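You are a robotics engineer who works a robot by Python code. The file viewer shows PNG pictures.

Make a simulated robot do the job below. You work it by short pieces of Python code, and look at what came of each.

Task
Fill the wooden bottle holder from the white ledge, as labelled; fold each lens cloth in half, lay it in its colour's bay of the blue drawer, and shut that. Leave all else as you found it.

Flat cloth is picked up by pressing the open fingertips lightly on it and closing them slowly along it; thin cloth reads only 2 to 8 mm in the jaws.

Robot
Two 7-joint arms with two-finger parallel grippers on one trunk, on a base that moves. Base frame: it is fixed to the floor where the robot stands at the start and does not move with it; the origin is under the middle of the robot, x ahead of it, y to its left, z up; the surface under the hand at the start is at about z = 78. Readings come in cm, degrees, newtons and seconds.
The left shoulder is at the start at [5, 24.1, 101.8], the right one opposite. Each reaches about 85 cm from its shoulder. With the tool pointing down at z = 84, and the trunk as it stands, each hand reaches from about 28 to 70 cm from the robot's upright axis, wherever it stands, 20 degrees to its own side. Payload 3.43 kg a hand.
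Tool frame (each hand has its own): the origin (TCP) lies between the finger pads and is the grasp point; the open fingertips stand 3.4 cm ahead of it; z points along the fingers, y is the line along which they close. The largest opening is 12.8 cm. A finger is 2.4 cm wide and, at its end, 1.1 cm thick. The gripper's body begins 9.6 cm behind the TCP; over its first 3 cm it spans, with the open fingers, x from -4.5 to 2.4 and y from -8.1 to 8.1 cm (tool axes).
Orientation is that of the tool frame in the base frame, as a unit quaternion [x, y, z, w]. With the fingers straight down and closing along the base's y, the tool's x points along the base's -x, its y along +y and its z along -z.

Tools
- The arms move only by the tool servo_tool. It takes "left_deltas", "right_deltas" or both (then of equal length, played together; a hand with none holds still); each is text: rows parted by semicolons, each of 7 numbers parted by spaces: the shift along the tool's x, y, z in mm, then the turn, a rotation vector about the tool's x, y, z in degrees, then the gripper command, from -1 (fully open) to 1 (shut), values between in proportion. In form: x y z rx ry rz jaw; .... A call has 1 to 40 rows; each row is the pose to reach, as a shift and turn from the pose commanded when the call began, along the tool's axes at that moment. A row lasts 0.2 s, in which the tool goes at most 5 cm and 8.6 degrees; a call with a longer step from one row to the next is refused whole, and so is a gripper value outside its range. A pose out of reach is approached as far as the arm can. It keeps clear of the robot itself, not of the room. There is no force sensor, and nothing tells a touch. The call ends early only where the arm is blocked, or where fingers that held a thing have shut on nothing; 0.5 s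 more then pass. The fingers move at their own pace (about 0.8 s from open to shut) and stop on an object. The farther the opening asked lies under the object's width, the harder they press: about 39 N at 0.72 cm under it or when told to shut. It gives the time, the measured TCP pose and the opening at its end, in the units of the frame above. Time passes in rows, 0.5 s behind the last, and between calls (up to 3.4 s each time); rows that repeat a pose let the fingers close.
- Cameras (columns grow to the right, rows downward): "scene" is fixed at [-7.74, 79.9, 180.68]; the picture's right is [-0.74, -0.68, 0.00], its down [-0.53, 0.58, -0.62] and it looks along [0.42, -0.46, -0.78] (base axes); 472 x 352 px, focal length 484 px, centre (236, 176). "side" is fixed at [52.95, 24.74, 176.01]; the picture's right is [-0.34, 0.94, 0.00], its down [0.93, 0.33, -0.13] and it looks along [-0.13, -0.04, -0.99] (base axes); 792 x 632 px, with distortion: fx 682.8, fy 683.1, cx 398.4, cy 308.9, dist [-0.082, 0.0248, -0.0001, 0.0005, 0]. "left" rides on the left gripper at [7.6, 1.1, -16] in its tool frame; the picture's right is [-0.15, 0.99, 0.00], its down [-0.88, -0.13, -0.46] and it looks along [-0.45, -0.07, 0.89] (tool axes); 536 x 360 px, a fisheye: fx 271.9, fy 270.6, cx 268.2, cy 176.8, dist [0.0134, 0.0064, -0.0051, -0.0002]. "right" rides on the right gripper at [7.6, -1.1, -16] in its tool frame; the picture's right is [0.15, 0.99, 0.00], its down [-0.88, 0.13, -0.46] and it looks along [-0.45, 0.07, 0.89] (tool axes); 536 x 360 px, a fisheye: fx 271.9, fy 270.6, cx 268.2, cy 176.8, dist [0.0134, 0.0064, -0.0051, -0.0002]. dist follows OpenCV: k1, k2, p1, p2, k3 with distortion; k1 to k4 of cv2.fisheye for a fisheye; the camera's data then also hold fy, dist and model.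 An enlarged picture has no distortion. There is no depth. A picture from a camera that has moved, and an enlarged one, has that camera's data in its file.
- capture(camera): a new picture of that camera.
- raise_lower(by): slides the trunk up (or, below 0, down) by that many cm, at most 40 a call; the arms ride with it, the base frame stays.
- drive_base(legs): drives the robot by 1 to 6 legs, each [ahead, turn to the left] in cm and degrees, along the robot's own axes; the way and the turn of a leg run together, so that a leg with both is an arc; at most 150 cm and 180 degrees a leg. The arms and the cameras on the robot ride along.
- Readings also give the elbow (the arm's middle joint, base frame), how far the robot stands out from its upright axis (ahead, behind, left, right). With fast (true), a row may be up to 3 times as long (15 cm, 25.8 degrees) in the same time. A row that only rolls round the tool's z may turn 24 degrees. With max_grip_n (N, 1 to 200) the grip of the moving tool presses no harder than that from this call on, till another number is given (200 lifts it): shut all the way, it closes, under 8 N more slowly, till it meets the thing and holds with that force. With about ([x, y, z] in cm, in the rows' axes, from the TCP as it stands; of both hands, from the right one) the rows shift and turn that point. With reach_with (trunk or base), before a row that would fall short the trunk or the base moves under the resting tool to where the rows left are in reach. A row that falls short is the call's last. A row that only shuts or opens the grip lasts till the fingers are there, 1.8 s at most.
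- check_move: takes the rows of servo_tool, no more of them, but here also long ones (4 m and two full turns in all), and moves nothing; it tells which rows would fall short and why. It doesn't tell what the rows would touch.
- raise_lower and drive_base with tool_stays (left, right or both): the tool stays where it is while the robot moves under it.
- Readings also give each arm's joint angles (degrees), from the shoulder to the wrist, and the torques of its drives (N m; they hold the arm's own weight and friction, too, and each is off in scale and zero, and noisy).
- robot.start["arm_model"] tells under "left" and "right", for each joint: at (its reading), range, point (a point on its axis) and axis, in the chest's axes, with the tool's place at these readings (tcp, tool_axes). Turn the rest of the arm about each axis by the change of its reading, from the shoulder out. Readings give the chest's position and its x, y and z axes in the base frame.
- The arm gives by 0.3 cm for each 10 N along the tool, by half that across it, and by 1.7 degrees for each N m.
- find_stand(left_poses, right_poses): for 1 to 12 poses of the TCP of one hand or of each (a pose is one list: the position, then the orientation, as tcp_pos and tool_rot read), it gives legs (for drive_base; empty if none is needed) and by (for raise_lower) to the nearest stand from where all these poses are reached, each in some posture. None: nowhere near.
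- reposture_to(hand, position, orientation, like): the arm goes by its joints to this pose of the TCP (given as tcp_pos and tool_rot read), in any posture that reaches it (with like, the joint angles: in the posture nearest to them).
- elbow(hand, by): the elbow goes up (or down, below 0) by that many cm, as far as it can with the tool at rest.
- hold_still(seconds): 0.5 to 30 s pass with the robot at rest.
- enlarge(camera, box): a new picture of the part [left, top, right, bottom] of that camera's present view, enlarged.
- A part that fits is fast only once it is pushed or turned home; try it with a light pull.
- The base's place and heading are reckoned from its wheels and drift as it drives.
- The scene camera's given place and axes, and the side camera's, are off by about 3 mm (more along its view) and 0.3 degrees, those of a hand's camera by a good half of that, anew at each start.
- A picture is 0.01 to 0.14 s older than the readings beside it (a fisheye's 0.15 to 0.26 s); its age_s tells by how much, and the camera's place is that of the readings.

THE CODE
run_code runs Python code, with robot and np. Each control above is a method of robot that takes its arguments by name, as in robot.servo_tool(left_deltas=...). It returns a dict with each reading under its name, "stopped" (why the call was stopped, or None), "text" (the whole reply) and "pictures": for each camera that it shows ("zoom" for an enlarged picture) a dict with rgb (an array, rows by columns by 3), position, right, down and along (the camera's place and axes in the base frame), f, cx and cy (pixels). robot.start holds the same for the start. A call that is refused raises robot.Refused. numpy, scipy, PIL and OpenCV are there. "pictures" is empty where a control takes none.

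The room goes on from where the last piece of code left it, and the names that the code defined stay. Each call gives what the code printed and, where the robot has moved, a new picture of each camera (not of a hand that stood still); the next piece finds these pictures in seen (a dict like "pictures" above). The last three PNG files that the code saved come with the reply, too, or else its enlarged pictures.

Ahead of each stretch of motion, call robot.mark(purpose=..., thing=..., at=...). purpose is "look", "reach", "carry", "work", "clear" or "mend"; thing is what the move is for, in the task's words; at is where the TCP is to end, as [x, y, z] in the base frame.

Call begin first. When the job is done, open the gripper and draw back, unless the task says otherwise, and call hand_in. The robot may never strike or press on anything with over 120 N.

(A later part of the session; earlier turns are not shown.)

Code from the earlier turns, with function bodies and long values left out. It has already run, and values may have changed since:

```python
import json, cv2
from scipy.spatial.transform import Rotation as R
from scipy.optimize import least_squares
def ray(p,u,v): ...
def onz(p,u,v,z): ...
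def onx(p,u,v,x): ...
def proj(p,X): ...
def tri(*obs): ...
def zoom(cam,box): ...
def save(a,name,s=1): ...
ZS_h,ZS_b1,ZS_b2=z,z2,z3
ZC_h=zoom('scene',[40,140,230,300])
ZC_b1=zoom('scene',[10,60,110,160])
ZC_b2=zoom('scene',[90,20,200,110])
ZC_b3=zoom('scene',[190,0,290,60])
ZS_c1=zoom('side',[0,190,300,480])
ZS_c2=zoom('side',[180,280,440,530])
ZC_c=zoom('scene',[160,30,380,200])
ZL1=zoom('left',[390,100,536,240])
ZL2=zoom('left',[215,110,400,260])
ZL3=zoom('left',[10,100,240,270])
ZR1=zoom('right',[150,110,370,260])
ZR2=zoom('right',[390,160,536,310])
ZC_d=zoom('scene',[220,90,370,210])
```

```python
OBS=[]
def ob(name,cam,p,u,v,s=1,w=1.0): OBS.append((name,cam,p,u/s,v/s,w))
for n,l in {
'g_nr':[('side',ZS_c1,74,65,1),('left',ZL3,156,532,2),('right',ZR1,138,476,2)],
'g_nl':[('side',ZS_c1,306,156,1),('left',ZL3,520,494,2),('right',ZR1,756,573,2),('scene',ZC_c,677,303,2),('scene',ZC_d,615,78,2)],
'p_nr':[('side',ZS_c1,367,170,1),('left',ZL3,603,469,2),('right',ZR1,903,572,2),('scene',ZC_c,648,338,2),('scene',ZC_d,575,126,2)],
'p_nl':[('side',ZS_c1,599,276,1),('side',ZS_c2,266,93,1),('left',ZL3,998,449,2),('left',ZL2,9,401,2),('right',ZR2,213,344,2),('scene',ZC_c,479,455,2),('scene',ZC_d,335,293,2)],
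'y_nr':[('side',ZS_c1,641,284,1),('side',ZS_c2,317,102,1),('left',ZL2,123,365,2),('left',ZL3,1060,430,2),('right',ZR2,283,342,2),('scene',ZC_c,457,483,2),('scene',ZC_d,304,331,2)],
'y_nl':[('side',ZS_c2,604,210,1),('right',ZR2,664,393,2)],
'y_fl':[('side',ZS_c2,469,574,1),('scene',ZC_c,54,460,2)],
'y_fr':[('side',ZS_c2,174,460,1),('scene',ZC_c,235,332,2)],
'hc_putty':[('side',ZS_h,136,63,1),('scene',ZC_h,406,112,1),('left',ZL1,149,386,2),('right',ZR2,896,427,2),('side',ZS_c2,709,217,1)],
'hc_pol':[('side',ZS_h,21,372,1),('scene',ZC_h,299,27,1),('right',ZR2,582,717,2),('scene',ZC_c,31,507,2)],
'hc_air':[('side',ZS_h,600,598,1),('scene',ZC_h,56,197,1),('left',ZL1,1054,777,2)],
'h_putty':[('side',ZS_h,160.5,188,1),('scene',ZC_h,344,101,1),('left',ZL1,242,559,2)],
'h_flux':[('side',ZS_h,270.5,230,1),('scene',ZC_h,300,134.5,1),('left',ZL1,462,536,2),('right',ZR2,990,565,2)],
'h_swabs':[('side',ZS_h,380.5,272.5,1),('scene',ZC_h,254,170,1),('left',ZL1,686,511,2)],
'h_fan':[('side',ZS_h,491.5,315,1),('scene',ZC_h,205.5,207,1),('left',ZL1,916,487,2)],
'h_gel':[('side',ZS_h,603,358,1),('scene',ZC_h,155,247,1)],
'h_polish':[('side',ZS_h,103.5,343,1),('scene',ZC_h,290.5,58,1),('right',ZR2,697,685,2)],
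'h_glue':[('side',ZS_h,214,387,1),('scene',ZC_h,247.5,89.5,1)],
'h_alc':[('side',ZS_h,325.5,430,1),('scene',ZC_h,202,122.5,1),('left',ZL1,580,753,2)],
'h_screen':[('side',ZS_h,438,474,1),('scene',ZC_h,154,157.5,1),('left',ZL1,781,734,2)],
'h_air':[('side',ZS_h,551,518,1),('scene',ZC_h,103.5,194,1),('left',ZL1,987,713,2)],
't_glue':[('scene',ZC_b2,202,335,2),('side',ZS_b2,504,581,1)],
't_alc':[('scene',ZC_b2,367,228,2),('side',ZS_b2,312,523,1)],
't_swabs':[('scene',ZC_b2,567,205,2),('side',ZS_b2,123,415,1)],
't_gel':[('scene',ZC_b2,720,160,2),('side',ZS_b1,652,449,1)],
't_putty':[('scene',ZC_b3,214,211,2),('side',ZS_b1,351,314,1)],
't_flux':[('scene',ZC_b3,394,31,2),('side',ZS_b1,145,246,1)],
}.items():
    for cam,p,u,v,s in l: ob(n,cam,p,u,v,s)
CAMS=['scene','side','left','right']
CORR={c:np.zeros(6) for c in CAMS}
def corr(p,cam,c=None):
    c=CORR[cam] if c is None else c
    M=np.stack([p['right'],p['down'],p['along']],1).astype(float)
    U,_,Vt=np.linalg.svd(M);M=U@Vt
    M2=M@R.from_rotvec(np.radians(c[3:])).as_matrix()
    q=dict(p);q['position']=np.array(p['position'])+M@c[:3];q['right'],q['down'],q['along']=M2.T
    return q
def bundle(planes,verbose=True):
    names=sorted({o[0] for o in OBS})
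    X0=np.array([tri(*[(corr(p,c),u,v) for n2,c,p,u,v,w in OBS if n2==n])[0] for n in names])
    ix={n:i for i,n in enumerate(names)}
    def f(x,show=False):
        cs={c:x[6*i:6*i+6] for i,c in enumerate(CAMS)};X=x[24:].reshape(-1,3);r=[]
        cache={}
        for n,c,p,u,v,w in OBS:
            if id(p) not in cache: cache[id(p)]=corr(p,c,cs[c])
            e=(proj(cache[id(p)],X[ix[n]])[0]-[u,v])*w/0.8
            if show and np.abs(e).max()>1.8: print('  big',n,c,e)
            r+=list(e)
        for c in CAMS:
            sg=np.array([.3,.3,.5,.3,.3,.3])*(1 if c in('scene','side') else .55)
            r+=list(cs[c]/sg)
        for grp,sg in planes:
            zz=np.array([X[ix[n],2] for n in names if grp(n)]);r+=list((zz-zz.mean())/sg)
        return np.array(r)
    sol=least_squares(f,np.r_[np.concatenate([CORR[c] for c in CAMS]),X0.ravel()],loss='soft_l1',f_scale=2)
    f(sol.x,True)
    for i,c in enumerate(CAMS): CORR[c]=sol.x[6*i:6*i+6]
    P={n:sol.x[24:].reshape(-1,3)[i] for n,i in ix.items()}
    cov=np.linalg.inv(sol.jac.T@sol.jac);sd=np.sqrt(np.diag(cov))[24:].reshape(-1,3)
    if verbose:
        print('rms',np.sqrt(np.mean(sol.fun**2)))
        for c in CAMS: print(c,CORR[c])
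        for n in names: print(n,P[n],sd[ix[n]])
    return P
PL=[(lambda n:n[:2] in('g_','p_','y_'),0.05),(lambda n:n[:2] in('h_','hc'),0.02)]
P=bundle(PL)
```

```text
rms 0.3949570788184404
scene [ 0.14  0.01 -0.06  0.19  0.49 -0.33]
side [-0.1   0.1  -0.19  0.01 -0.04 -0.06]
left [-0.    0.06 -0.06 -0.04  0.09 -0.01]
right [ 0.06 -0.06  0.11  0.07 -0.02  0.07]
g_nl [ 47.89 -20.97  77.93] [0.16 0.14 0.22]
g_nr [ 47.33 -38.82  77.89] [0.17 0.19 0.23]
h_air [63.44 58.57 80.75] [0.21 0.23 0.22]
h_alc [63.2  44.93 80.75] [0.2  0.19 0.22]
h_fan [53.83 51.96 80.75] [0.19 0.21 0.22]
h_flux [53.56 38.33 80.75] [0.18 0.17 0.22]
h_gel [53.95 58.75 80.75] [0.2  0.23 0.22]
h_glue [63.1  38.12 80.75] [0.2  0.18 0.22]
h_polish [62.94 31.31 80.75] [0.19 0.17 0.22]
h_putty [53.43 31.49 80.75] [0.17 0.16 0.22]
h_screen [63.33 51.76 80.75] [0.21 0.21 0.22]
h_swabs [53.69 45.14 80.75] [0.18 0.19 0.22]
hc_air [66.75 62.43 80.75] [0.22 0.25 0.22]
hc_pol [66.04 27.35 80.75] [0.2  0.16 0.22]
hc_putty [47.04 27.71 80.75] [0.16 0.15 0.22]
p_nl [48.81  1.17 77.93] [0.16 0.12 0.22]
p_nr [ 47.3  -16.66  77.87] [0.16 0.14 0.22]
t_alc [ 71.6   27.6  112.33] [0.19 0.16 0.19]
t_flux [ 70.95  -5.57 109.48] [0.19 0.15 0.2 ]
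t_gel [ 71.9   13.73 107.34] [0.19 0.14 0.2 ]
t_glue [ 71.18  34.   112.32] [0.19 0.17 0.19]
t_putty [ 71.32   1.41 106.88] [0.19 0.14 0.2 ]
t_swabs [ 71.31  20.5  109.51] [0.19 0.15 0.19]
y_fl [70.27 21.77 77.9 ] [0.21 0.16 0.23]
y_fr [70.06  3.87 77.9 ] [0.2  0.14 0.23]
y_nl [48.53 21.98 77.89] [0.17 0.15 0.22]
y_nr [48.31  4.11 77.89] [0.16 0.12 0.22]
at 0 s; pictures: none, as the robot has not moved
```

```python
sc=lambda p:corr(p,'scene'); sd_=lambda p:corr(p,'side')
base={'air':(ZC_b1,(340,522),(481,495),(415,557)),'fan':(ZC_b1,(597,392),(673,380),(636,412)),'glue':(ZC_b2,(217,628),(320,615),(270,654)),
'alc':(ZC_b2,(354,517),(486,505),(422,555)),'swabs':(ZC_b2,(539,413),(650,408),(595,446)),'gel':(ZC_b2,(656,305),(813,300),(735,354)),
'putty':(ZC_b3,(145,375),(294,373),(219,417)),'flux':(ZC_b3,(348,275),(440,275),(394,301)),'polish':(ZC_b3,(477,206),(592,205),(534,237)),'screen':(ZC_b3,(688,72),(807,73),(747,105))}
for n,(p,l,r_,b) in base.items():
    p=sc(p)
    if 't_'+n in P:
        t=P['t_'+n]
        best=None
        for z in np.arange(98,103,0.02):
            L=onz(p,l[0]/2,l[1]/2,z);Rr=onz(p,r_[0]/2,r_[1]/2,z);B=onz(p,b[0]/2,b[1]/2,z)
            rad=np.linalg.norm(L-Rr)/2
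            e=abs(np.linalg.norm((B-t)[:2])-rad)
            if best is None or e<best[0]: best=(e,z,rad,(L+Rr)/2)
        print(n,'z',round(best[1],2),'dia',round(2*best[2],2),best[3],t)
for n,(p,l,r_,b) in base.items():
    p=sc(p);z=100
    L=onz(p,l[0]/2,l[1]/2,z);Rr=onz(p,r_[0]/2,r_[1]/2,z);print(n,(L+Rr)/2,round(np.linalg.norm(L-Rr),2))
# holes
p=sd_(ZS_h);g=cv2.GaussianBlur(ZS_h['rgb'].astype(np.float32).mean(2),(0,0),0.8)
from scipy.ndimage import map_coordinates
HOLE={}
for n in ['air','screen','alc','glue','polish','gel','fan','swabs','flux','putty']:
    c=P['h_'+n];pts=[]
    for a in np.linspace(0,2*np.pi,72,endpoint=False):
        rr=np.arange(1.0,3.2,0.01);X=c+np.stack([rr*np.cos(a),rr*np.sin(a),0*rr],1)
        uv=proj(p,X)-0.5;v=map_coordinates(g,[uv[:,1],uv[:,0]],order=1);d=np.gradient(v);k=np.argmax(d);pts.append(X[k])
    pts=np.array(pts)
    s_=least_squares(lambda x:np.hypot(pts[:,0]-x[0],pts[:,1]-x[1])-x[2],[c[0],c[1],2],loss='soft_l1',f_scale=0.03)
    HOLE[n]=s_.x;print(n,s_.x[:2],'dia',round(2*s_.x[2],2))
# ledge edges
for uv in [(0,0),(396,163),(791,316)]: print('ledge front',onz(sd_(ZS_b1),*uv,100))
for uv in [(0,237),(300,357),(791,553)]: print('ledge back',onz(sd_(ZS_b1),*uv,100))
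for uv in [(33,651),(450,402),(900,138)]: print('ledge back sc',onz(sc(ZC_b1),uv[0]/2,uv[1]/2,100))
for uv in [(326,703),(640,512),(943,312)]: print('ledge front sc',onz(sc(ZC_b1),uv[0]/2,uv[1]/2,100))
```

```text
glue z 98.74 dia 3.23 [73.89 32.45 98.74] [ 71.18  34.   112.32]
alc z 101.56 dia 4.13 [ 71.63  27.58 101.56] [ 71.6   27.6  112.33]
swabs z 101.56 dia 3.57 [ 71.31  20.52 101.56] [ 71.31  20.5  109.51]
gel z 101.66 dia 5.21 [ 71.99  13.67 101.66] [ 71.9   13.73 107.34]
putty z 98.42 dia 4.46 [74.41 -1.64 98.42] [ 71.32   1.41 106.88]
flux z 99.68 dia 2.78 [72.78 -7.56 99.68] [ 70.95  -5.57 109.48]
air [ 74.05  49.71 100.  ] 4.48
fan [ 73.38  41.25 100.  ] 2.52
glue [ 72.63  33.18 100.  ] 3.18
alc [ 73.2   26.55 100.  ] 4.21
swabs [ 72.87  19.35 100.  ] 3.64
gel [ 73.66  12.28 100.  ] 5.32
putty [ 72.83  -0.08 100.  ] 4.37
flux [ 72.46  -7.21 100.  ] 2.76
polish [ 71.8  -12.81 100.  ] 3.52
screen [ 71.74 -22.85 100.  ] 3.76
air [63.49 58.59] dia 4.71
screen [63.35 51.77] dia 4.01
alc [63.22 44.95] dia 4.31
glue [63.09 38.14] dia 3.41
polish [62.96 31.32] dia 3.72
gel [53.96 58.78] dia 5.41
fan [53.83 51.96] dia 2.72
swabs [53.7  45.14] dia 3.81
flux [53.57 38.32] dia 3.01
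putty [53.43 31.5 ] dia 4.61
ledge front [ 66.35 -19.58 100.  ]
ledge front [ 66.93  -1.52 100.  ]
ledge front [ 67.15  15.94 100.  ]
ledge back [ 75.15 -15.59 100.  ]
ledge back [ 75.38  -2.19 100.  ]
ledge back [ 75.74  19.25 100.  ]
ledge back sc [ 77.45  61.4  100.  ]
ledge back sc [ 77.27  45.95 100.  ]
ledge back sc [ 76.84  26.94 100.  ]
ledge front sc [ 68.9   56.37 100.  ]
ledge front sc [ 68.47  44.72 100.  ]
ledge front sc [ 68.63  31.81 100.  ]
at 0 s; pictures: none, as the robot has not moved
```

```python
ZL_=101.6
for n,(p,l,r_,b) in base.items():
    p=sc(p);z=ZL_
    L=onz(p,l[0]/2,l[1]/2,z);Rr=onz(p,r_[0]/2,r_[1]/2,z);B=onz(p,b[0]/2,b[1]/2,z);print(n,(L+Rr)/2,round(np.linalg.norm(L-Rr),2),round(2*np.linalg.norm(B-(L+Rr)/2),2))
for uv in [(0,0),(396,163),(791,316)]: print('ledge front',onz(sd_(ZS_b1),*uv,ZL_))
for uv in [(0,237),(300,357),(791,553)]: print('ledge back',onz(sd_(ZS_b1),*uv,ZL_))
for uv in [(33,651),(450,402),(900,138)]: print('ledge back sc',onz(sc(ZC_b1),uv[0]/2,uv[1]/2,ZL_))
for uv in [(326,703),(640,512),(943,312)]: print('ledge front sc',onz(sc(ZC_b1),uv[0]/2,uv[1]/2,ZL_))
print('ledge lower', onx(sc(ZC_b1),640/2,548/2,67.0))
print('air top',onx(sc(ZC_b1),294/2,216/2,72.3),'fan tip',onx(sc(ZC_b1),574/2,191/2,71.8))
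a=zoom('side',[0,400,132,505]);b=zoom('scene',[240,0,320,60]);c=zoom('side',[600,60,792,420])
ZS_b0=a
```

```text
air [ 72.43  50.31 101.6 ] 4.39 4.42
fan [ 71.77  42.01 101.6 ] 2.47 2.49
glue [ 71.04  34.11 101.6 ] 3.12 2.95
alc [ 71.59  27.6  101.6 ] 4.12 4.19
swabs [ 71.27  20.55 101.6 ] 3.57 3.55
gel [ 72.05  13.62 101.6 ] 5.21 5.41
putty [ 71.23   1.51 101.6 ] 4.28 4.07
flux [ 70.87  -5.49 101.6 ] 2.71 2.59
polish [ 70.22 -10.97 101.6 ] 3.45 3.24
screen [ 70.16 -20.82 101.6 ] 3.69 3.57
ledge front [ 66.07 -18.65 101.6 ]
ledge front [ 66.64  -0.97 101.6 ]
ledge front [ 66.85  16.12 101.6 ]
ledge back [ 74.68 -14.74 101.6 ]
ledge back [ 74.91  -1.62 101.6 ]
ledge back [ 75.26  19.37 101.6 ]
ledge back sc [ 75.76  61.77 101.6 ]
ledge back sc [ 75.58  46.62 101.6 ]
ledge back sc [ 75.16  27.99 101.6 ]
ledge front sc [ 67.38  56.84 101.6 ]
ledge front sc [ 66.96  45.41 101.6 ]
ledge front sc [ 67.11  32.76 101.6 ]
ledge lower [ 67.    45.77 100.18]
air top [ 72.3   50.39 113.97] fan tip [ 71.8   42.02 109.96]
at 0 s; pictures: 021_zoom.png, 022_zoom.png, 023_zoom.png
```

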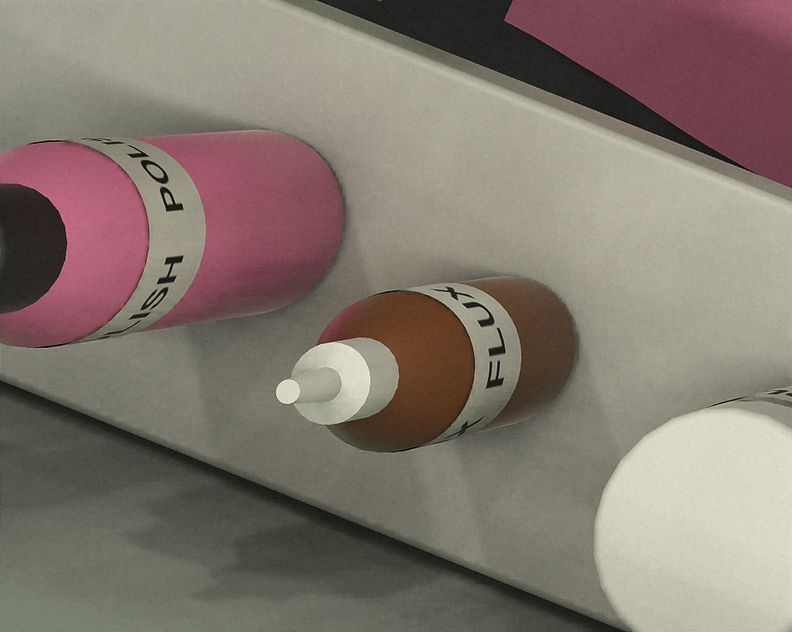

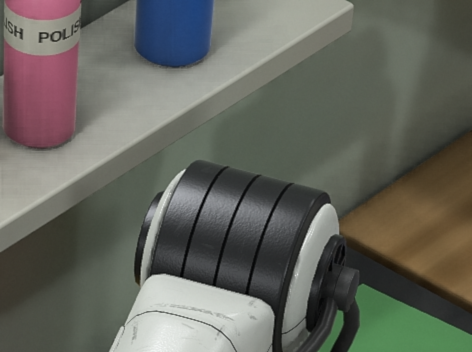

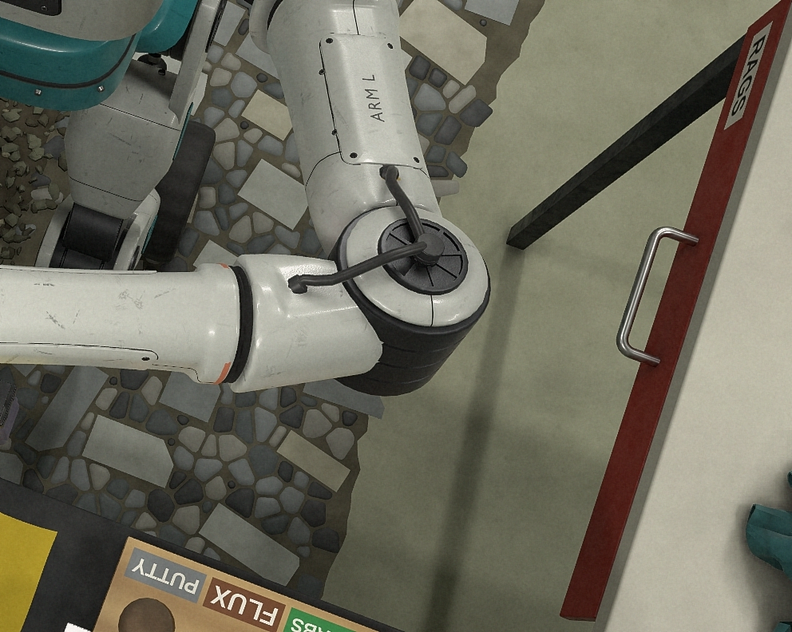

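```python
ZS_t=zoom('side',[600,400,792,632]);ZC_t=zoom('scene',[0,200,170,352])
AM=robot.start['arm_model']
def fk(hand,q,chest=(0,0,101.76),full=False):
    m=AM[hand];pts=[np.array(p,float) for p in m['point']];ax=[np.array(a,float)/np.linalg.norm(a) for a in m['axis']]
    tcp=np.array(m['tcp'],float);T=np.array(m['tool_axes'],float).T
    Rm=np.eye(3);t=np.zeros(3);out=[]
    for i in range(7):
        p=Rm@pts[i]+t;a=Rm@ax[i];out.append(p+chest)
        Ri=R.from_rotvec(a*np.radians(q[i]-m['at'][i])).as_matrix()
        t=Ri@(t-p)+p;Rm=Ri@Rm
    pos=Rm@tcp+t+chest;rot=R.from_matrix(Rm@T)
    return (pos,rot,out) if full else (pos,rot)
def ik(hand,pos,rot,q0,chest=(0,0,101.76),w=0.003):
    lo,hi=np.array(AM[hand]['range']).T
    def f(q):
        p,r=fk(hand,q,chest);return np.r_[p-pos,np.degrees((r*rot.inv()).as_rotvec())*0.3,(q-q0)*w]
    s=least_squares(f,np.clip(q0,lo+3.1,hi-3.1),bounds=(lo+3,hi-3));return s.x,np.linalg.norm(s.fun[:6])
DOWN=R.from_quat([0,1,0,0])
def ori(pitch,yaw=0,roll=0):
    # pitch: degrees below horizontal (90 = straight down); yaw about base z; roll about tool z
    return R.from_euler('z',yaw,degrees=True)*R.from_euler('y',-(90-pitch),degrees=True)*DOWN*R.from_euler('z',roll,degrees=True)
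print(ori(30).as_matrix())
q0=np.array(AM['left']['at'])
for dz in (0,8,15):
  for n,pos,pt,yw in [('screen',(69.0,-20.0,108.5),25,-30),('screen',(69.0,-20.0,108.5),30,-30),('screen',(69.0,-20.0,108.5),35,-30),('polish',(69,-10.5,108.5),30,-20),('polish',(69,-10.5,108.5),35,-25),('flux',(69.5,-5,106.5),35,-20),('putty',(69.5,1.5,107),35,-15),('air',(71,50.3,109),35,0),('hair',(62.5,58.6,86),35,0),('hputty',(52,31.5,83.5),35,0),('hgel',(52,58.8,83.5),35,0)]:
    q,e=ik('left',np.array(pos),ori(pt,yw),q0,(0,0,101.76+dz));print(dz,n,pt,yw,q.round(0),round(e,2))
```

```text
[[-0.5   0.    0.87]
 [ 0.    1.    0.  ]
 [-0.87  0.   -0.5 ]]
0 screen 25 -30 [ 113.  -16.  -98.   39. -100.   41. -141.] 0.01
0 screen 30 -30 [ 112.  -20.  -91.   29.  -96.   48. -152.] 0.16
0 screen 35 -30 [ 112.  -20.  -90.   28.  -93.   50. -156.] 1.16
0 polish 30 -20 [ 116.   -3.  -97.   56. -106.   53. -130.] 0.0
0 polish 35 -25 [ 115.   -4.  -94.   49.  -96.   55. -144.] 0.0
0 flux 35 -20 [ 114.    5.  -95.   61. -103.   56. -135.] 0.0
0 putty 35 -15 [ 115.   14.  -95.   69. -106.   59. -132.] 0.0
0 air 35 0 [ 121.   54. -105.   58.  -90.   52. -169.] 1.87
0 hair 35 0 [ 122.   75. -136.   79.  -90.   21. -169.] 1.58
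0 hputty 35 0 [  91.   78. -102.  131. -150.   55. -106.] 0.01
0 hgel 35 0 [  19.  103.  -41.   97.  -91.   13. -169.] 1.08
8 screen 25 -30 [ 107.  -12. -102.   49. -115.   38. -126.] 0.0
8 screen 30 -30 [ 108.  -15. -101.   42. -103.   41. -138.] 0.01
8 screen 35 -30 [ 107.  -20.  -99.   32.  -94.   46. -149.] 0.01
8 polish 30 -20 [ 109.    0. -100.   65. -118.   50. -118.] 0.0
8 polish 35 -25 [ 109.    0.  -98.   60. -106.   50. -133.] 0.0
8 flux 35 -20 [ 108.    8.  -98.   69. -113.   52. -125.] 0.0
8 putty 35 -15 [ 108.   17.  -98.   77. -116.   55. -122.] 0.0
8 air 35 0 [ 114.   58. -106.   64.  -90.   44. -169.] 1.03
8 hair 35 0 [ 104.   73. -130.   75.  -90.   10. -169.] 1.35
8 hputty 35 0 [   9.   59.  -22.  126. -161.   59. -130.] 0.09
8 hgel 35 0 [ -11.   99.  -23.   92.  -93.    1. -169.] 0.63
15 screen 25 -30 [  99.  -11. -104.   53. -128.   36. -116.] 0.0
15 screen 30 -30 [ 101.  -14. -105.   47. -114.   37. -127.] 0.0
15 screen 35 -30 [ 102.  -17. -103.   40. -102.   41. -139.] 0.01
15 polish 30 -20 [ 102.    1. -102.   68. -129.   49. -110.] 0.0
15 polish 35 -25 [ 103.    2. -101.   64. -116.   46. -125.] 0.0
15 flux 35 -20 [ 101.    9. -101.   72. -123.   49. -118.] 0.0
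15 putty 35 -15 [ 101.   18. -100.   80. -126.   52. -115.] 0.0
15 air 35 0 [ 108.   60. -108.   66.  -90.   36. -169.] 0.55
15 hair 35 0 [  87.   69. -122.   68.  -90.    2. -169.] 1.35
15 hputty 35 0 [  -5.   25.    1.  118. -161.   56. -169.] 0.78
15 hgel 35 0 [  93.   85. -132.   82. -129.   -5. -137.] 0.02
at 0 s; pictures: 024_zoom.png, 025_zoom.png
```

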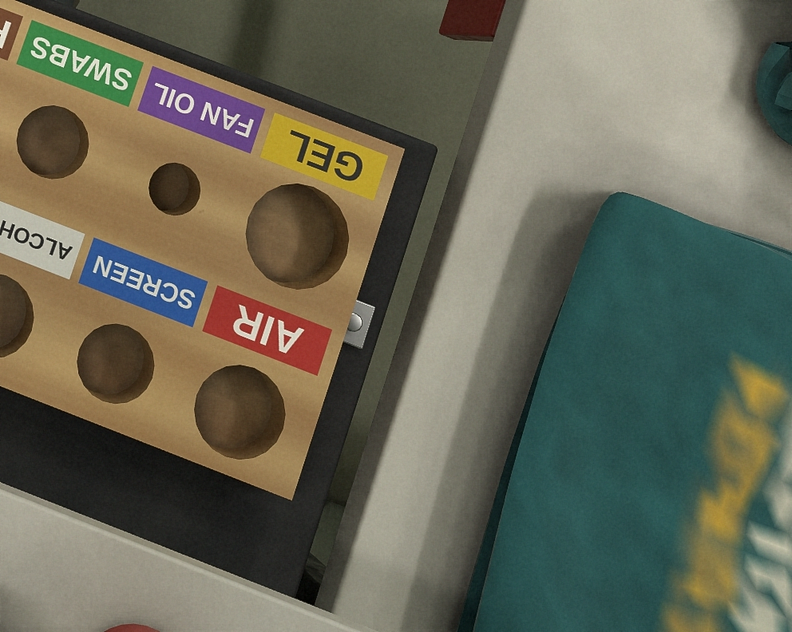

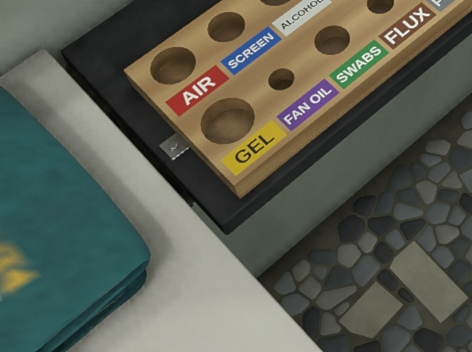

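```python
def plane_of(p,a,b):
    o,d1=ray(p,*a);o,d2=ray(p,*b);n=np.cross(d1,d2);return o,n/np.linalg.norm(n)
def on_plane(p,u,v,pl):
    o,d=ray(p,u,v);return o+d*((pl[0]-o)@pl[1])/(d@pl[1])
pl=plane_of(sd_(ZS_t),(335,612),(524,0))
print(on_plane(sc(ZC_t),42,50,pl),on_plane(sc(ZC_t),310,351,pl))
LAST=dict(robot.start)
def pose(hand): return np.array(LAST[hand+'_tcp_pos'],float),R.from_quat(LAST[hand+'_tool_rot'])
def jaw(w): return float(np.clip(1-2*w/12.8,-1,1))
def rows_from(p0,r0,seq):
    out=[]
    for p,r,w in seq:
        d=r0.inv().apply(np.array(p,float)-p0)*10;rv=np.degrees((r0.inv()*r).as_rotvec())
        out.append(' '.join('%.2f'%x for x in np.r_[d,rv])+' %.4f'%jaw(w))
    return '; '.join(out)
def chk(hand,seq):
    p0,r0=pose(hand)
    r=robot.check_move(**{hand+'_deltas':rows_from(p0,r0,seq)});return r['text']
for pt,yw in [(35,0),(35,10),(45,0),(45,10),(25,0)]:
    seq=[((58,40,110),ori(pt,yw),7),((71,50.3,109),ori(pt,yw),7),((60,52,111),ori(pt,yw),7),((62.5,58.6,86),ori(pt,yw),7),((52,58.8,83.5),ori(pt,yw),7),((52,31.5,83.5),ori(pt,0),7),((58,0,110),ori(30,-20),7),((69,-20,108.5),ori(25,-30),7)]
    print(pt,yw,chk('left',seq))
```

```text
[76.33 66.67 79.34] [30.87 67.83 78.05]
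35 0 left hand would fall short: row 2, 3, 4, 5 (row 2: joint 7 at its end (1 is at the shoulder); short by 3.8 cm and 0.0 degrees; another posture of the arm reaches the last pose; with reach_with the robot looks for a place from which the rows are in reach)
35 10 every row is in reach
45 0 left hand would fall short: row 2, 3, 4, 5 (row 2: joint 7 at its end (1 is at the shoulder); short by 6.8 cm and 0.0 degrees; another posture of the arm reaches the last pose; with reach_with the robot looks for a place from which the rows are in reach)
45 10 left hand would fall short: row 2 (row 2: joint 7 at its end (1 is at the shoulder); short by 1.2 cm and 0.0 degrees; another posture of the arm reaches the last pose; with reach_with the robot looks for a place from which the rows are in reach)
25 0 left hand would fall short: row 2, 4, 5, 6 (row 2: joint 7 at its end (1 is at the shoulder); short by 1.1 cm and 0.0 degrees; another posture of the arm reaches the last pose; with reach_with the robot looks for a place from which the rows are in reach)
at 0 s; pictures: scene, side
```

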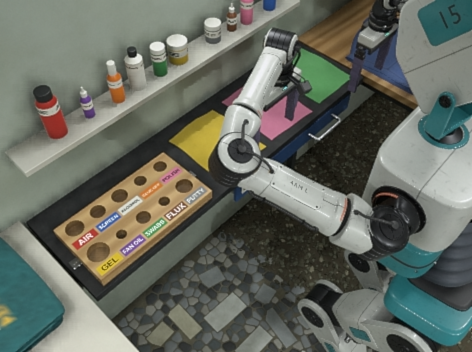

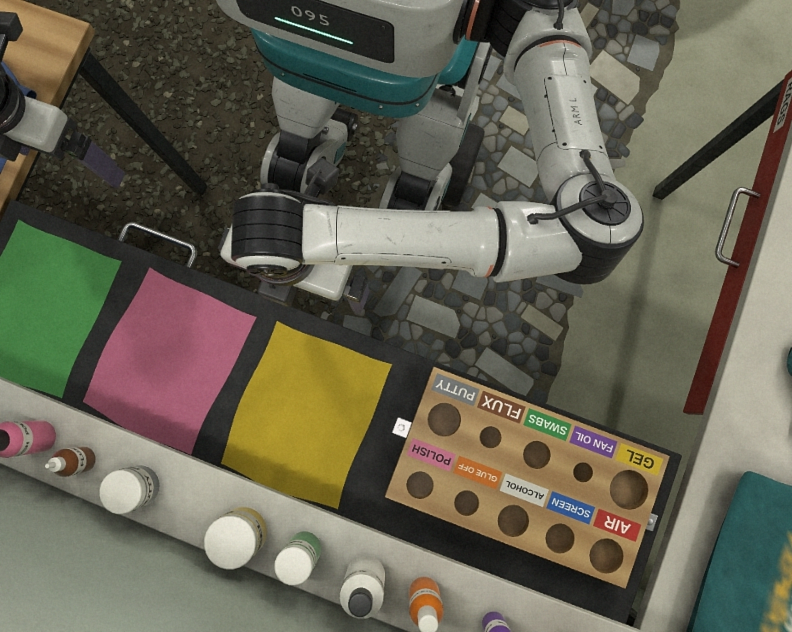

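```python
p0,r0=pose('left')
pl=(p0+r0.apply([1.2,0,0]),r0.apply([1,0,0]))
for uv in [(738,215),(775,203),(815,208),(860,258),(925,305),(990,310),(1071,372),(1071,560),(1071,505)]:
    print(uv,r0.inv().apply(on_plane(corr(ZL2,'left'),uv[0]/2,uv[1]/2,pl)-p0))
pl=(p0+r0.apply([0,-7.5,0]),r0.apply([0,1,0]))
for uv in [(612,497),(660,440),(700,440),(790,650),(880,575),(1071,670),(1040,840)]:
    print(uv,r0.inv().apply(on_plane(corr(ZR2,'right'),uv[0]/2,uv[1]/2,pl)-p0))
a=zoom('side',[0,20,150,200]);b=zoom('scene',[250,20,400,130])
```

```text
(738, 215) [1.2  6.23 2.7 ]
(775, 203) [1.2  6.81 2.98]
(815, 208) [1.2  7.2  2.55]
(860, 258) [1.2  7.07 0.51]
(925, 305) [ 1.2   7.19 -1.17]
(990, 310) [ 1.2   7.72 -1.54]
(1071, 372) [ 1.2   7.75 -3.26]
(1071, 560) [ 1.2   6.23 -6.46]
(1071, 505) [ 1.2   6.61 -5.67]
(612, 497) [-1.11 -7.5   3.52]
(660, 440) [ 0.84 -7.5   3.57]
(700, 440) [ 1.37 -7.5   2.99]
(790, 650) [-1.59 -7.5  -0.68]
(880, 575) [ 0.92 -7.5  -0.72]
(1071, 670) [ 1.31 -7.5  -3.22]
(1040, 840) [-1.68 -7.5  -4.61]
at 0 s; pictures: 032_zoom.png, 033_zoom.png
```

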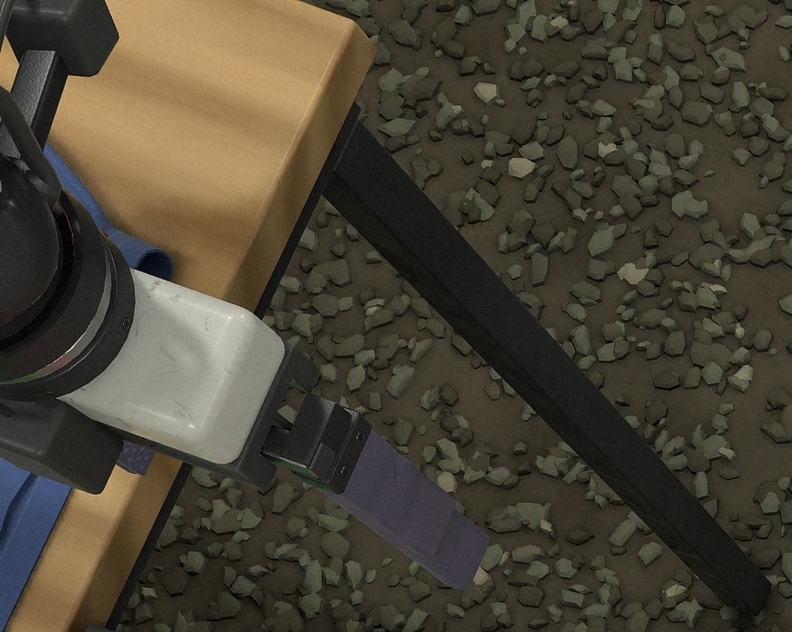

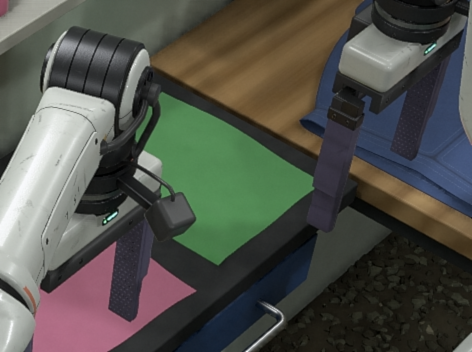

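```python
from scipy.spatial.transform import Slerp
def W(p,r,w,b=0,v=22.): return dict(p=np.array(p,float),r=r,w=w,b=b,v=v)
def _lerp(a,b,t): return (a[0]+(b[0]-a[0])*t, a[1]*R.from_rotvec((a[1].inv()*b[1]).as_rotvec()*t), a[2]+(b[2]-a[2])*t)
def _dist(a,b): return max(np.linalg.norm(a[0]-b[0]),np.degrees((a[1].inv()*b[1]).magnitude())*0.58,1e-6)
def plan(start,wps,acc=45.,n=None):
    N=[start]+[(w['p'],w['r'],w['w']) for w in wps];pts=[N[0]];vs=[0.];cur=N[0]
    def line(a,b,v):
        k=max(2,int(_dist(a,b)/0.15))
        for t in np.linspace(0,1,k+1)[1:]: pts.append(_lerp(a,b,t));vs.append(v)
    for i,w in enumerate(wps):
        a,b=N[i],N[i+1]
        if w['b']>0 and i+1<len(wps):
            c=N[i+2];L1=_dist(a,b);L2=_dist(b,c)
            f1=min(w['b']/L1,0.5 if (i>0 and wps[i-1]['b']>0) else 0.95);f2=min(w['b']/L2,0.5 if wps[i+1]['b']>0 else 0.95)
            s=_lerp(b,a,f1);e=_lerp(b,c,f2);line(cur,s,w['v'])
            k=max(4,int((f1*L1+f2*L2)/0.15));vc=np.sqrt(acc*1.5*min(f1*L1,f2*L2))
            for t in np.linspace(0,1,k+1)[1:]:
                pts.append(_lerp(_lerp(s,b,t),_lerp(b,e,t),t));vs.append(min(w['v']+(wps[i+1]['v']-w['v'])*t,max(vc,2)))
            cur=e
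        else:
            line(cur,b,w['v']);cur=b;vs[-1]=min(vs[-1],0 if i+1==len(wps) else 2.)
    ds=np.array([_dist(pts[i],pts[i+1]) for i in range(len(pts)-1)]);vs=np.array(vs)
    for i in range(len(ds)): vs[i+1]=min(vs[i+1],np.sqrt(vs[i]**2+2*acc*ds[i]))
    for i in range(len(ds))[::-1]: vs[i]=min(vs[i],np.sqrt(vs[i+1]**2+2*acc*0.7*ds[i]))
    T=np.r_[0,np.cumsum(2*ds/np.maximum(vs[:-1]+vs[1:],1e-3))]
    n=n or max(1,int(np.ceil(T[-1]/0.2)));out=[]
    for t in np.linspace(0,T[-1],n+1)[1:]:
        j=min(np.searchsorted(T,t)-1,len(ds)-1);j=max(j,0);out.append(_lerp(pts[j],pts[j+1],float(np.clip((t-T[j])/max(T[j+1]-T[j],1e-9),0,1))))
    return out
GW={'left':12.8,'right':12.8}
CMD={h:pose(h) for h in('left','right')}
def show(r,hands):
    s='t=%.1f'%r['clock']
    for h in hands:
        p,q=pose(h);s+=' | %s p=%s err=%s ang=%.2f open=%.2f q=%s'%(h,p,p-CMD[h][0],np.degrees((q.inv()*CMD[h][1]).magnitude()),LAST[h+'_opening'],np.round(LAST[h+'_joint angles']).astype(int).tolist())
    print(s,'chest',LAST['chest position'][2],'STOP: '+str(r['stopped']) if r['stopped'] else '')
def upd(r):
    for k,v in r.items():
        if k not in('pictures',): LAST[k]=v
def run(seqs,**kw):
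    n=max(len(s) for s in seqs.values());seqs={h:list(s)+[s[-1]]*(n-len(s)) for h,s in seqs.items()}
    k=int(np.ceil(n/40));m=int(np.ceil(n/k))
    for i in range(0,n,m):
        r=robot.servo_tool(**{h+'_deltas':rows_from(*CMD[h],s[i:i+m]) for h,s in seqs.items()},**kw);upd(r)
        for h,s in seqs.items():
            e=s[i:i+m][-1];CMD[h]=(np.array(e[0]),e[1]);GW[h]=e[2]
        show(r,seqs)
        if r['stopped']:
            print(r['text'])
            for h in seqs: CMD[h]=pose(h)
            raise RuntimeError('stopped')
    return r
def st(h): return (CMD[h][0],CMD[h][1],GW[h])
def go(h,wps,pre=(),post=(),**kw):
    return run({h:list(pre)+plan(st(h),wps)+list(post)},**kw)
def chkseq(h,seq):
    if len(seq)>40: seq=[seq[int(i)] for i in np.linspace(0,len(seq)-1,40)]
    return robot.check_move(**{h+'_deltas':rows_from(*CMD[h],seq)})['text']
def circ(c,r,z,n=72):
    a=np.linspace(0,2*np.pi,n+1);return np.stack([c[0]+r*np.cos(a),c[1]+r*np.sin(a),z+0*a],1)
def overlay(p,cam,curves,name,s=2,crop=None):
    im=cv2.resize(p['rgb'],None,fx=s,fy=s,interpolation=cv2.INTER_CUBIC);q=corr(p,cam)
    for c,col in curves:
        uv=(proj(q,c)*s-0.5)*16
        cv2.polylines(im,[uv.round().astype(np.int32)],False,col,1,cv2.LINE_AA,4)
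    if crop: im=im[crop[1]:crop[3],crop[0]:crop[2]]
    if name: save(im,name)
    return im
overlay(ZL1,'left',[(circ(HOLE[n],HOLE[n][2],z),c) for n in('putty','swabs','alc') for z,c in((80.75,(0,255,0)),(78.25,(255,0,0)))],'a.png',crop=(100,400,800,850))
BOT={'air':[72.42,50.31,2.2],'fan':[71.78,42.01,1.2],'glue':[71.15,34.03,1.55],'alc':[71.6,27.6,2.0],'swabs':[71.3,20.5,1.75],'gel':[71.92,13.72,2.55],'putty':[71.3,1.43,2.15],'flux':[70.95,-5.56,1.35],'polish':[70.33,-11.08,1.7],'screen':[70.23,-20.9,1.85]}
cv=[(circ(b,b[2],ZL_+h),c) for b in BOT.values() for h,c in((0,(0,255,0)),(5,(255,255,0)),(7,(0,255,255)))]
overlay(ZC_b1,'scene',cv,'b.png');overlay(ZC_b3,'scene',cv,'c.png')
```

```text
at 0 s; pictures: a.png, b.png, c.png
```

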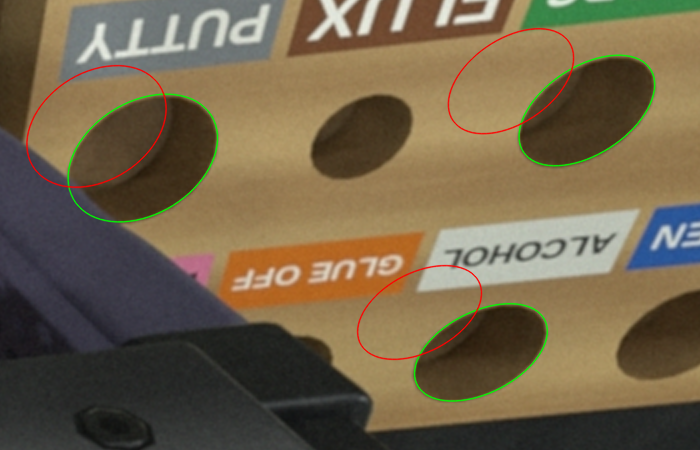

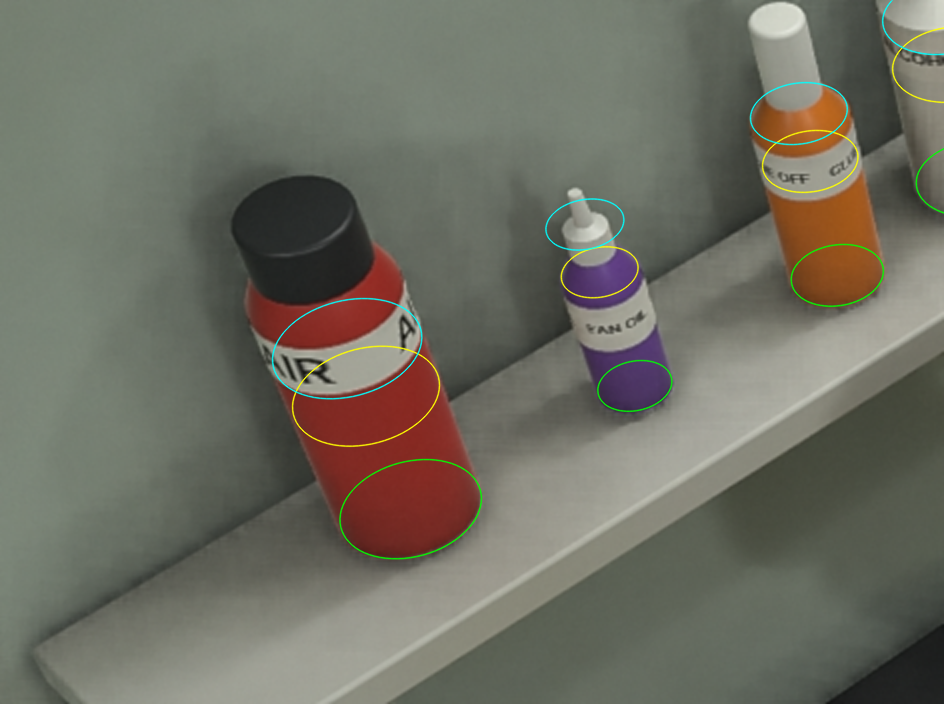

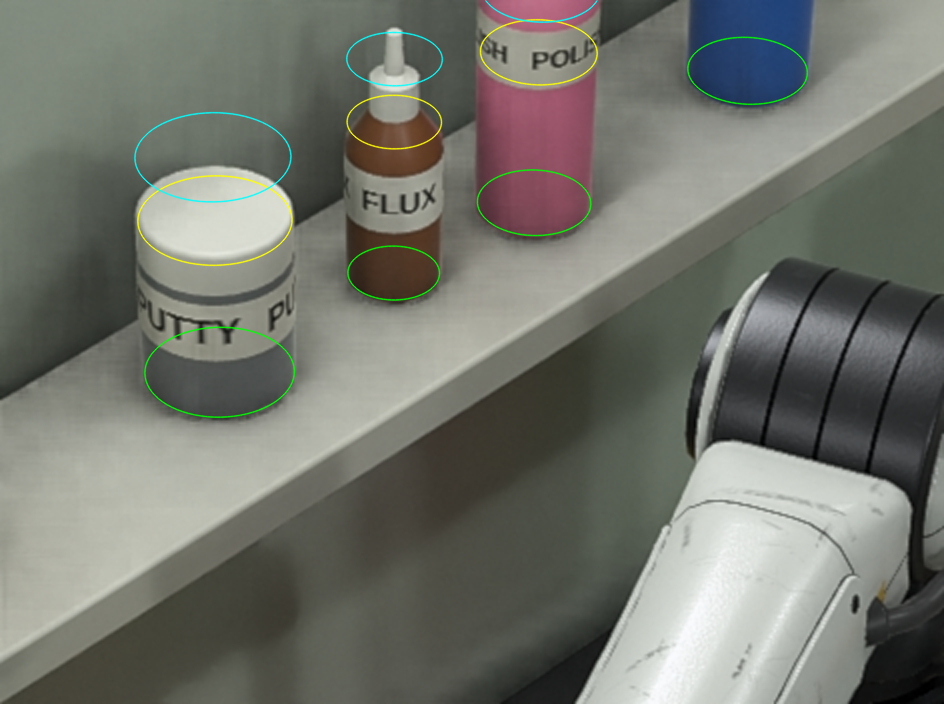

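```python
def zdir(r): return r.apply([0,0,1.])
def hdir(r):
    d=zdir(r).copy();d[2]=0;return d/np.linalg.norm(d)
UP=np.array([0,0,1.])
def grasp_pose(n,pitch,yaw,zc,s):
    r=ori(pitch,yaw);return np.array([BOT[n][0],BOT[n][1],ZL_+zc])-s*zdir(r),r
G=dict(n='air',pitch=35,yaw=16,zc=6.5,s=1.0)
gp,gr=grasp_pose(**G);pre=gp-7*hdir(gr)+1.5*UP
wps=[W((52,36,108),ori(45,12),7.4,b=14),W(pre,gr,7.0)]
seq=plan(st('left'),wps);print(len(seq),chkseq('left',seq+[(gp,gr,7)]))
robot.mark(purpose='reach',thing='AIR bottle',at=gp.round(1).tolist())
r=run({'left':seq})
```

```text
15 every row is in reach
t=3.5 | left p=[ 64.9   48.11 110.19] err=[-0.   -0.04  0.02] ang=0.19 open=7.10 q=[117, 59, -89, 76, -112, 70, -147] chest 101.75
at 4 s; pictures: scene, left, side
```

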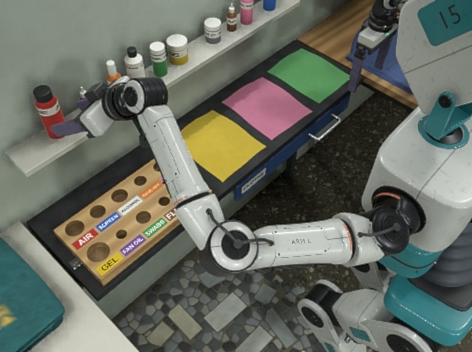

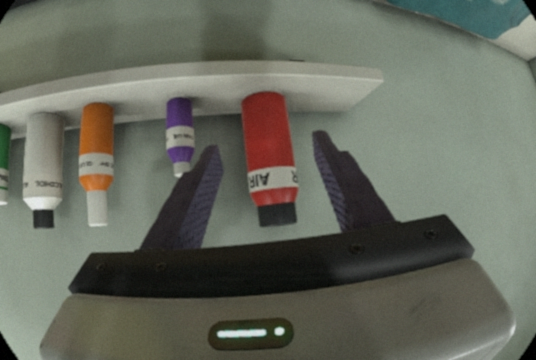

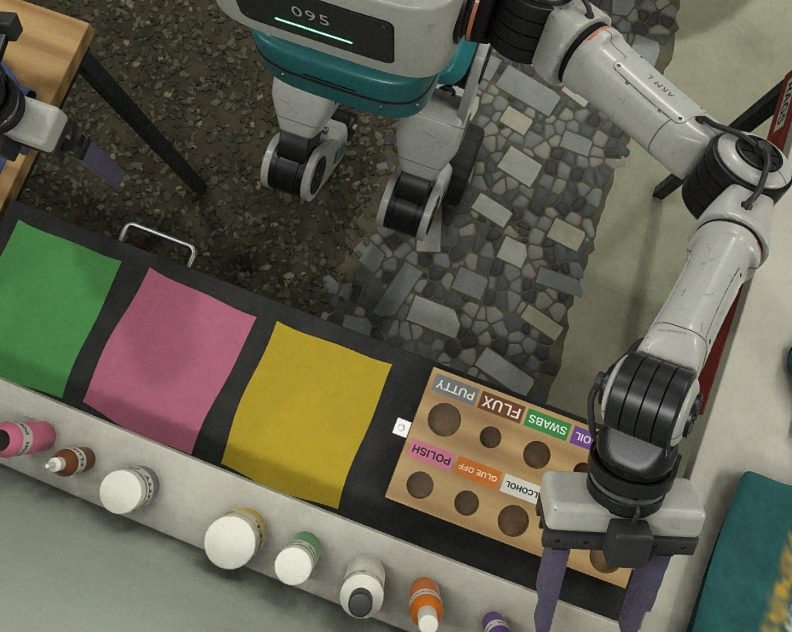

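```python
def box_for(cam,pts,m=8,p=None):
    p=p or robot.capture(camera=cam)['pictures'][cam]
    uv=proj(corr(p,cam),pts);H,Wd=p['rgb'].shape[:2]
    a=np.maximum(uv.min(0)-m,0);b=np.minimum(uv.max(0)+m,[Wd,H]);return [a[0],a[1],b[0],b[1]]
def cyl_curves(p,cam,c,r,z0,h,axis=UP):
    o=corr(p,cam)['position'];c=np.array([c[0],c[1],z0]);v=o-c;v=v-axis*(v@axis);d=np.linalg.norm(v);v/=d;s=np.cross(axis,v)
    ca=r/d;sa=np.sqrt(1-ca*ca);out=[]
    for sg in(1,-1):
        e=c+r*(ca*v+sg*sa*s);out.append(np.array([e+axis*t for t in np.linspace(0,h,30)]))
    a=np.linspace(-np.arccos(ca),np.arccos(ca),40)
    out.append(c+r*(np.outer(np.cos(a),v)+np.outer(np.sin(a),s)))
    return out
HB={'air':9.3,'fan':4.5,'glue':6.3,'alc':7.5,'swabs':7.8,'gel':5.6,'putty':5.2,'flux':4.4,'polish':7.5,'screen':8}
A1=zoom('left',[225,75,345,235]);A2=zoom('left',[10,85,205,240])
for p,nm in((A1,'a.png'),(A2,'b.png')):
    cv=[(c,(0,255,0)) for n in('air','fan','glue','alc') for c in cyl_curves(p,'left',BOT[n],BOT[n][2],ZL_,HB[n])]
    overlay(p,'left',cv,nm)
```

```text
at 4 s; pictures: a.png, b.png
```

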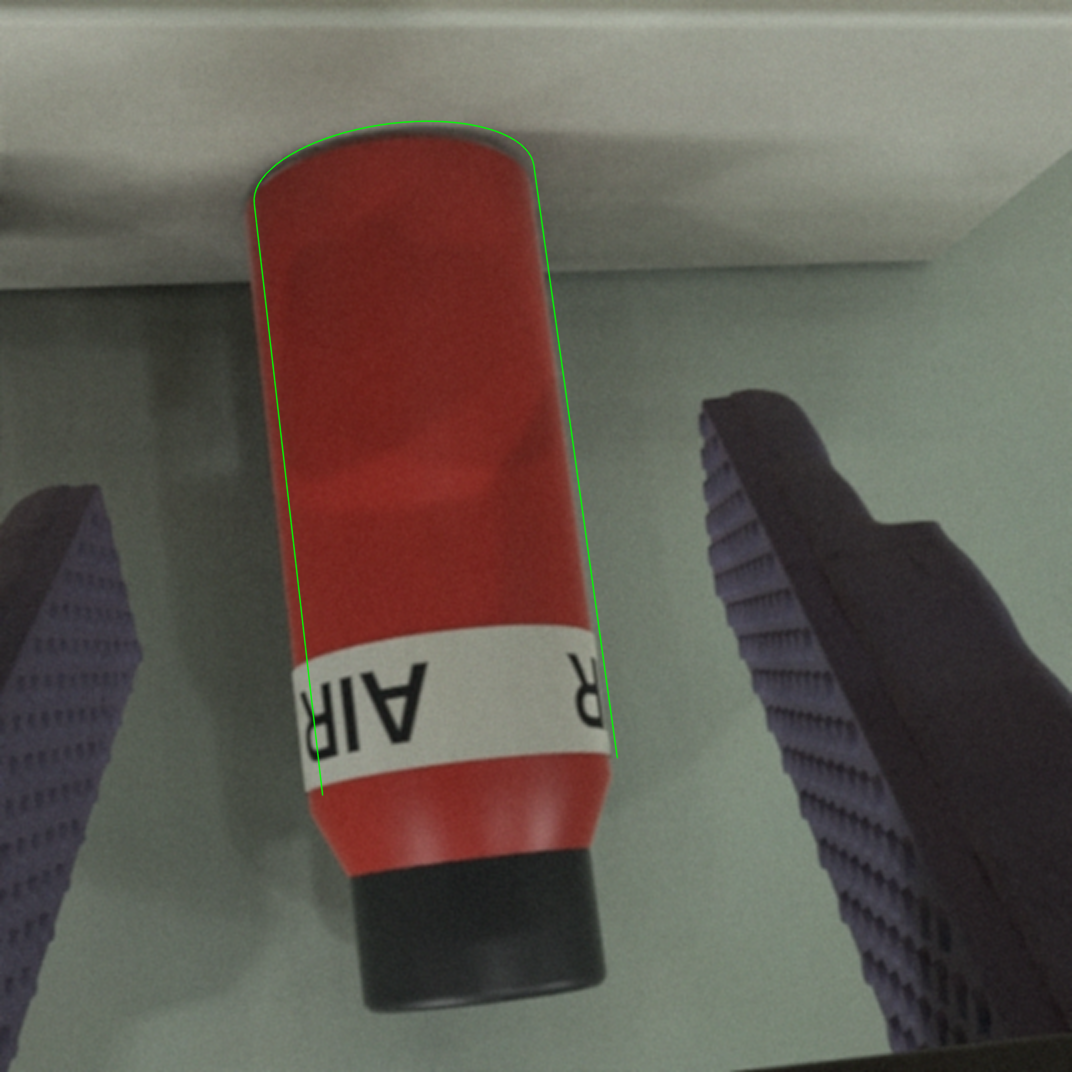

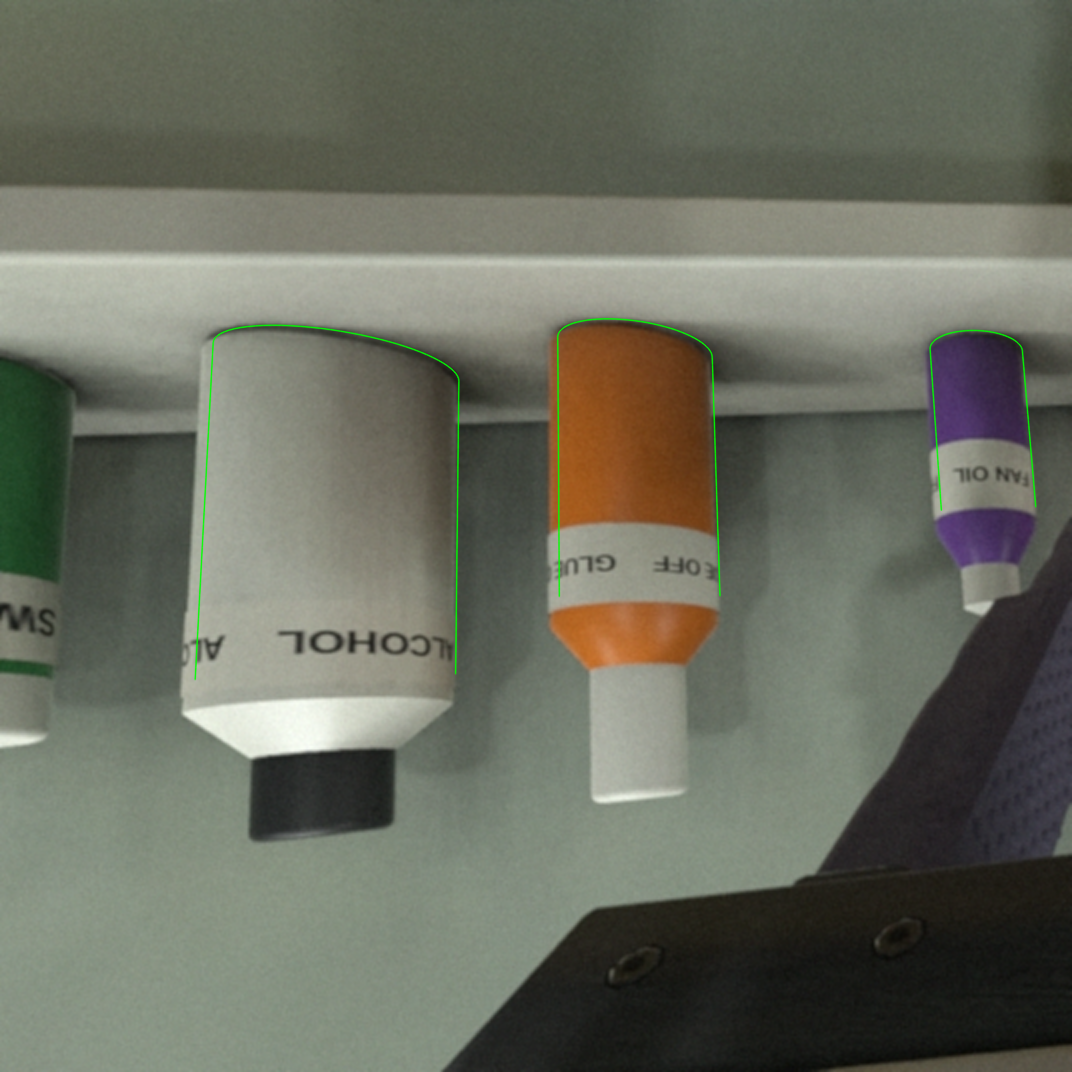

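```python
DIA={'air':4.5,'screen':3.8,'alc':4.1,'glue':3.2,'polish':3.5,'gel':5.2,'fan':2.5,'swabs':3.6,'flux':2.8,'putty':4.4}
for n in BOT: BOT[n][2]=DIA[n]/2
BOT['air'][1]-=0.08;BOT['air'][0]+=0.02
def close_in(G,w,force=25):
    gp,gr=grasp_pose(**G)
    seq=plan(st('left'),[W(gp,gr,w,v=12)])
    return run({'left':seq+[(gp,gr,w),(gp,gr,0)]},max_grip_n=force)
r=close_in(G,6.2)
A3=zoom('left',[190,20,380,210])
```

```text
t=6.0 | left p=[ 71.65  50.03 108.67] err=[-0.    0.03 -0.  ] ang=0.23 open=4.39 q=[112, 48, -88, 54, -109, 62, -157] chest 101.75
at 6 s; pictures: scene, left, side, 040_zoom.png
```

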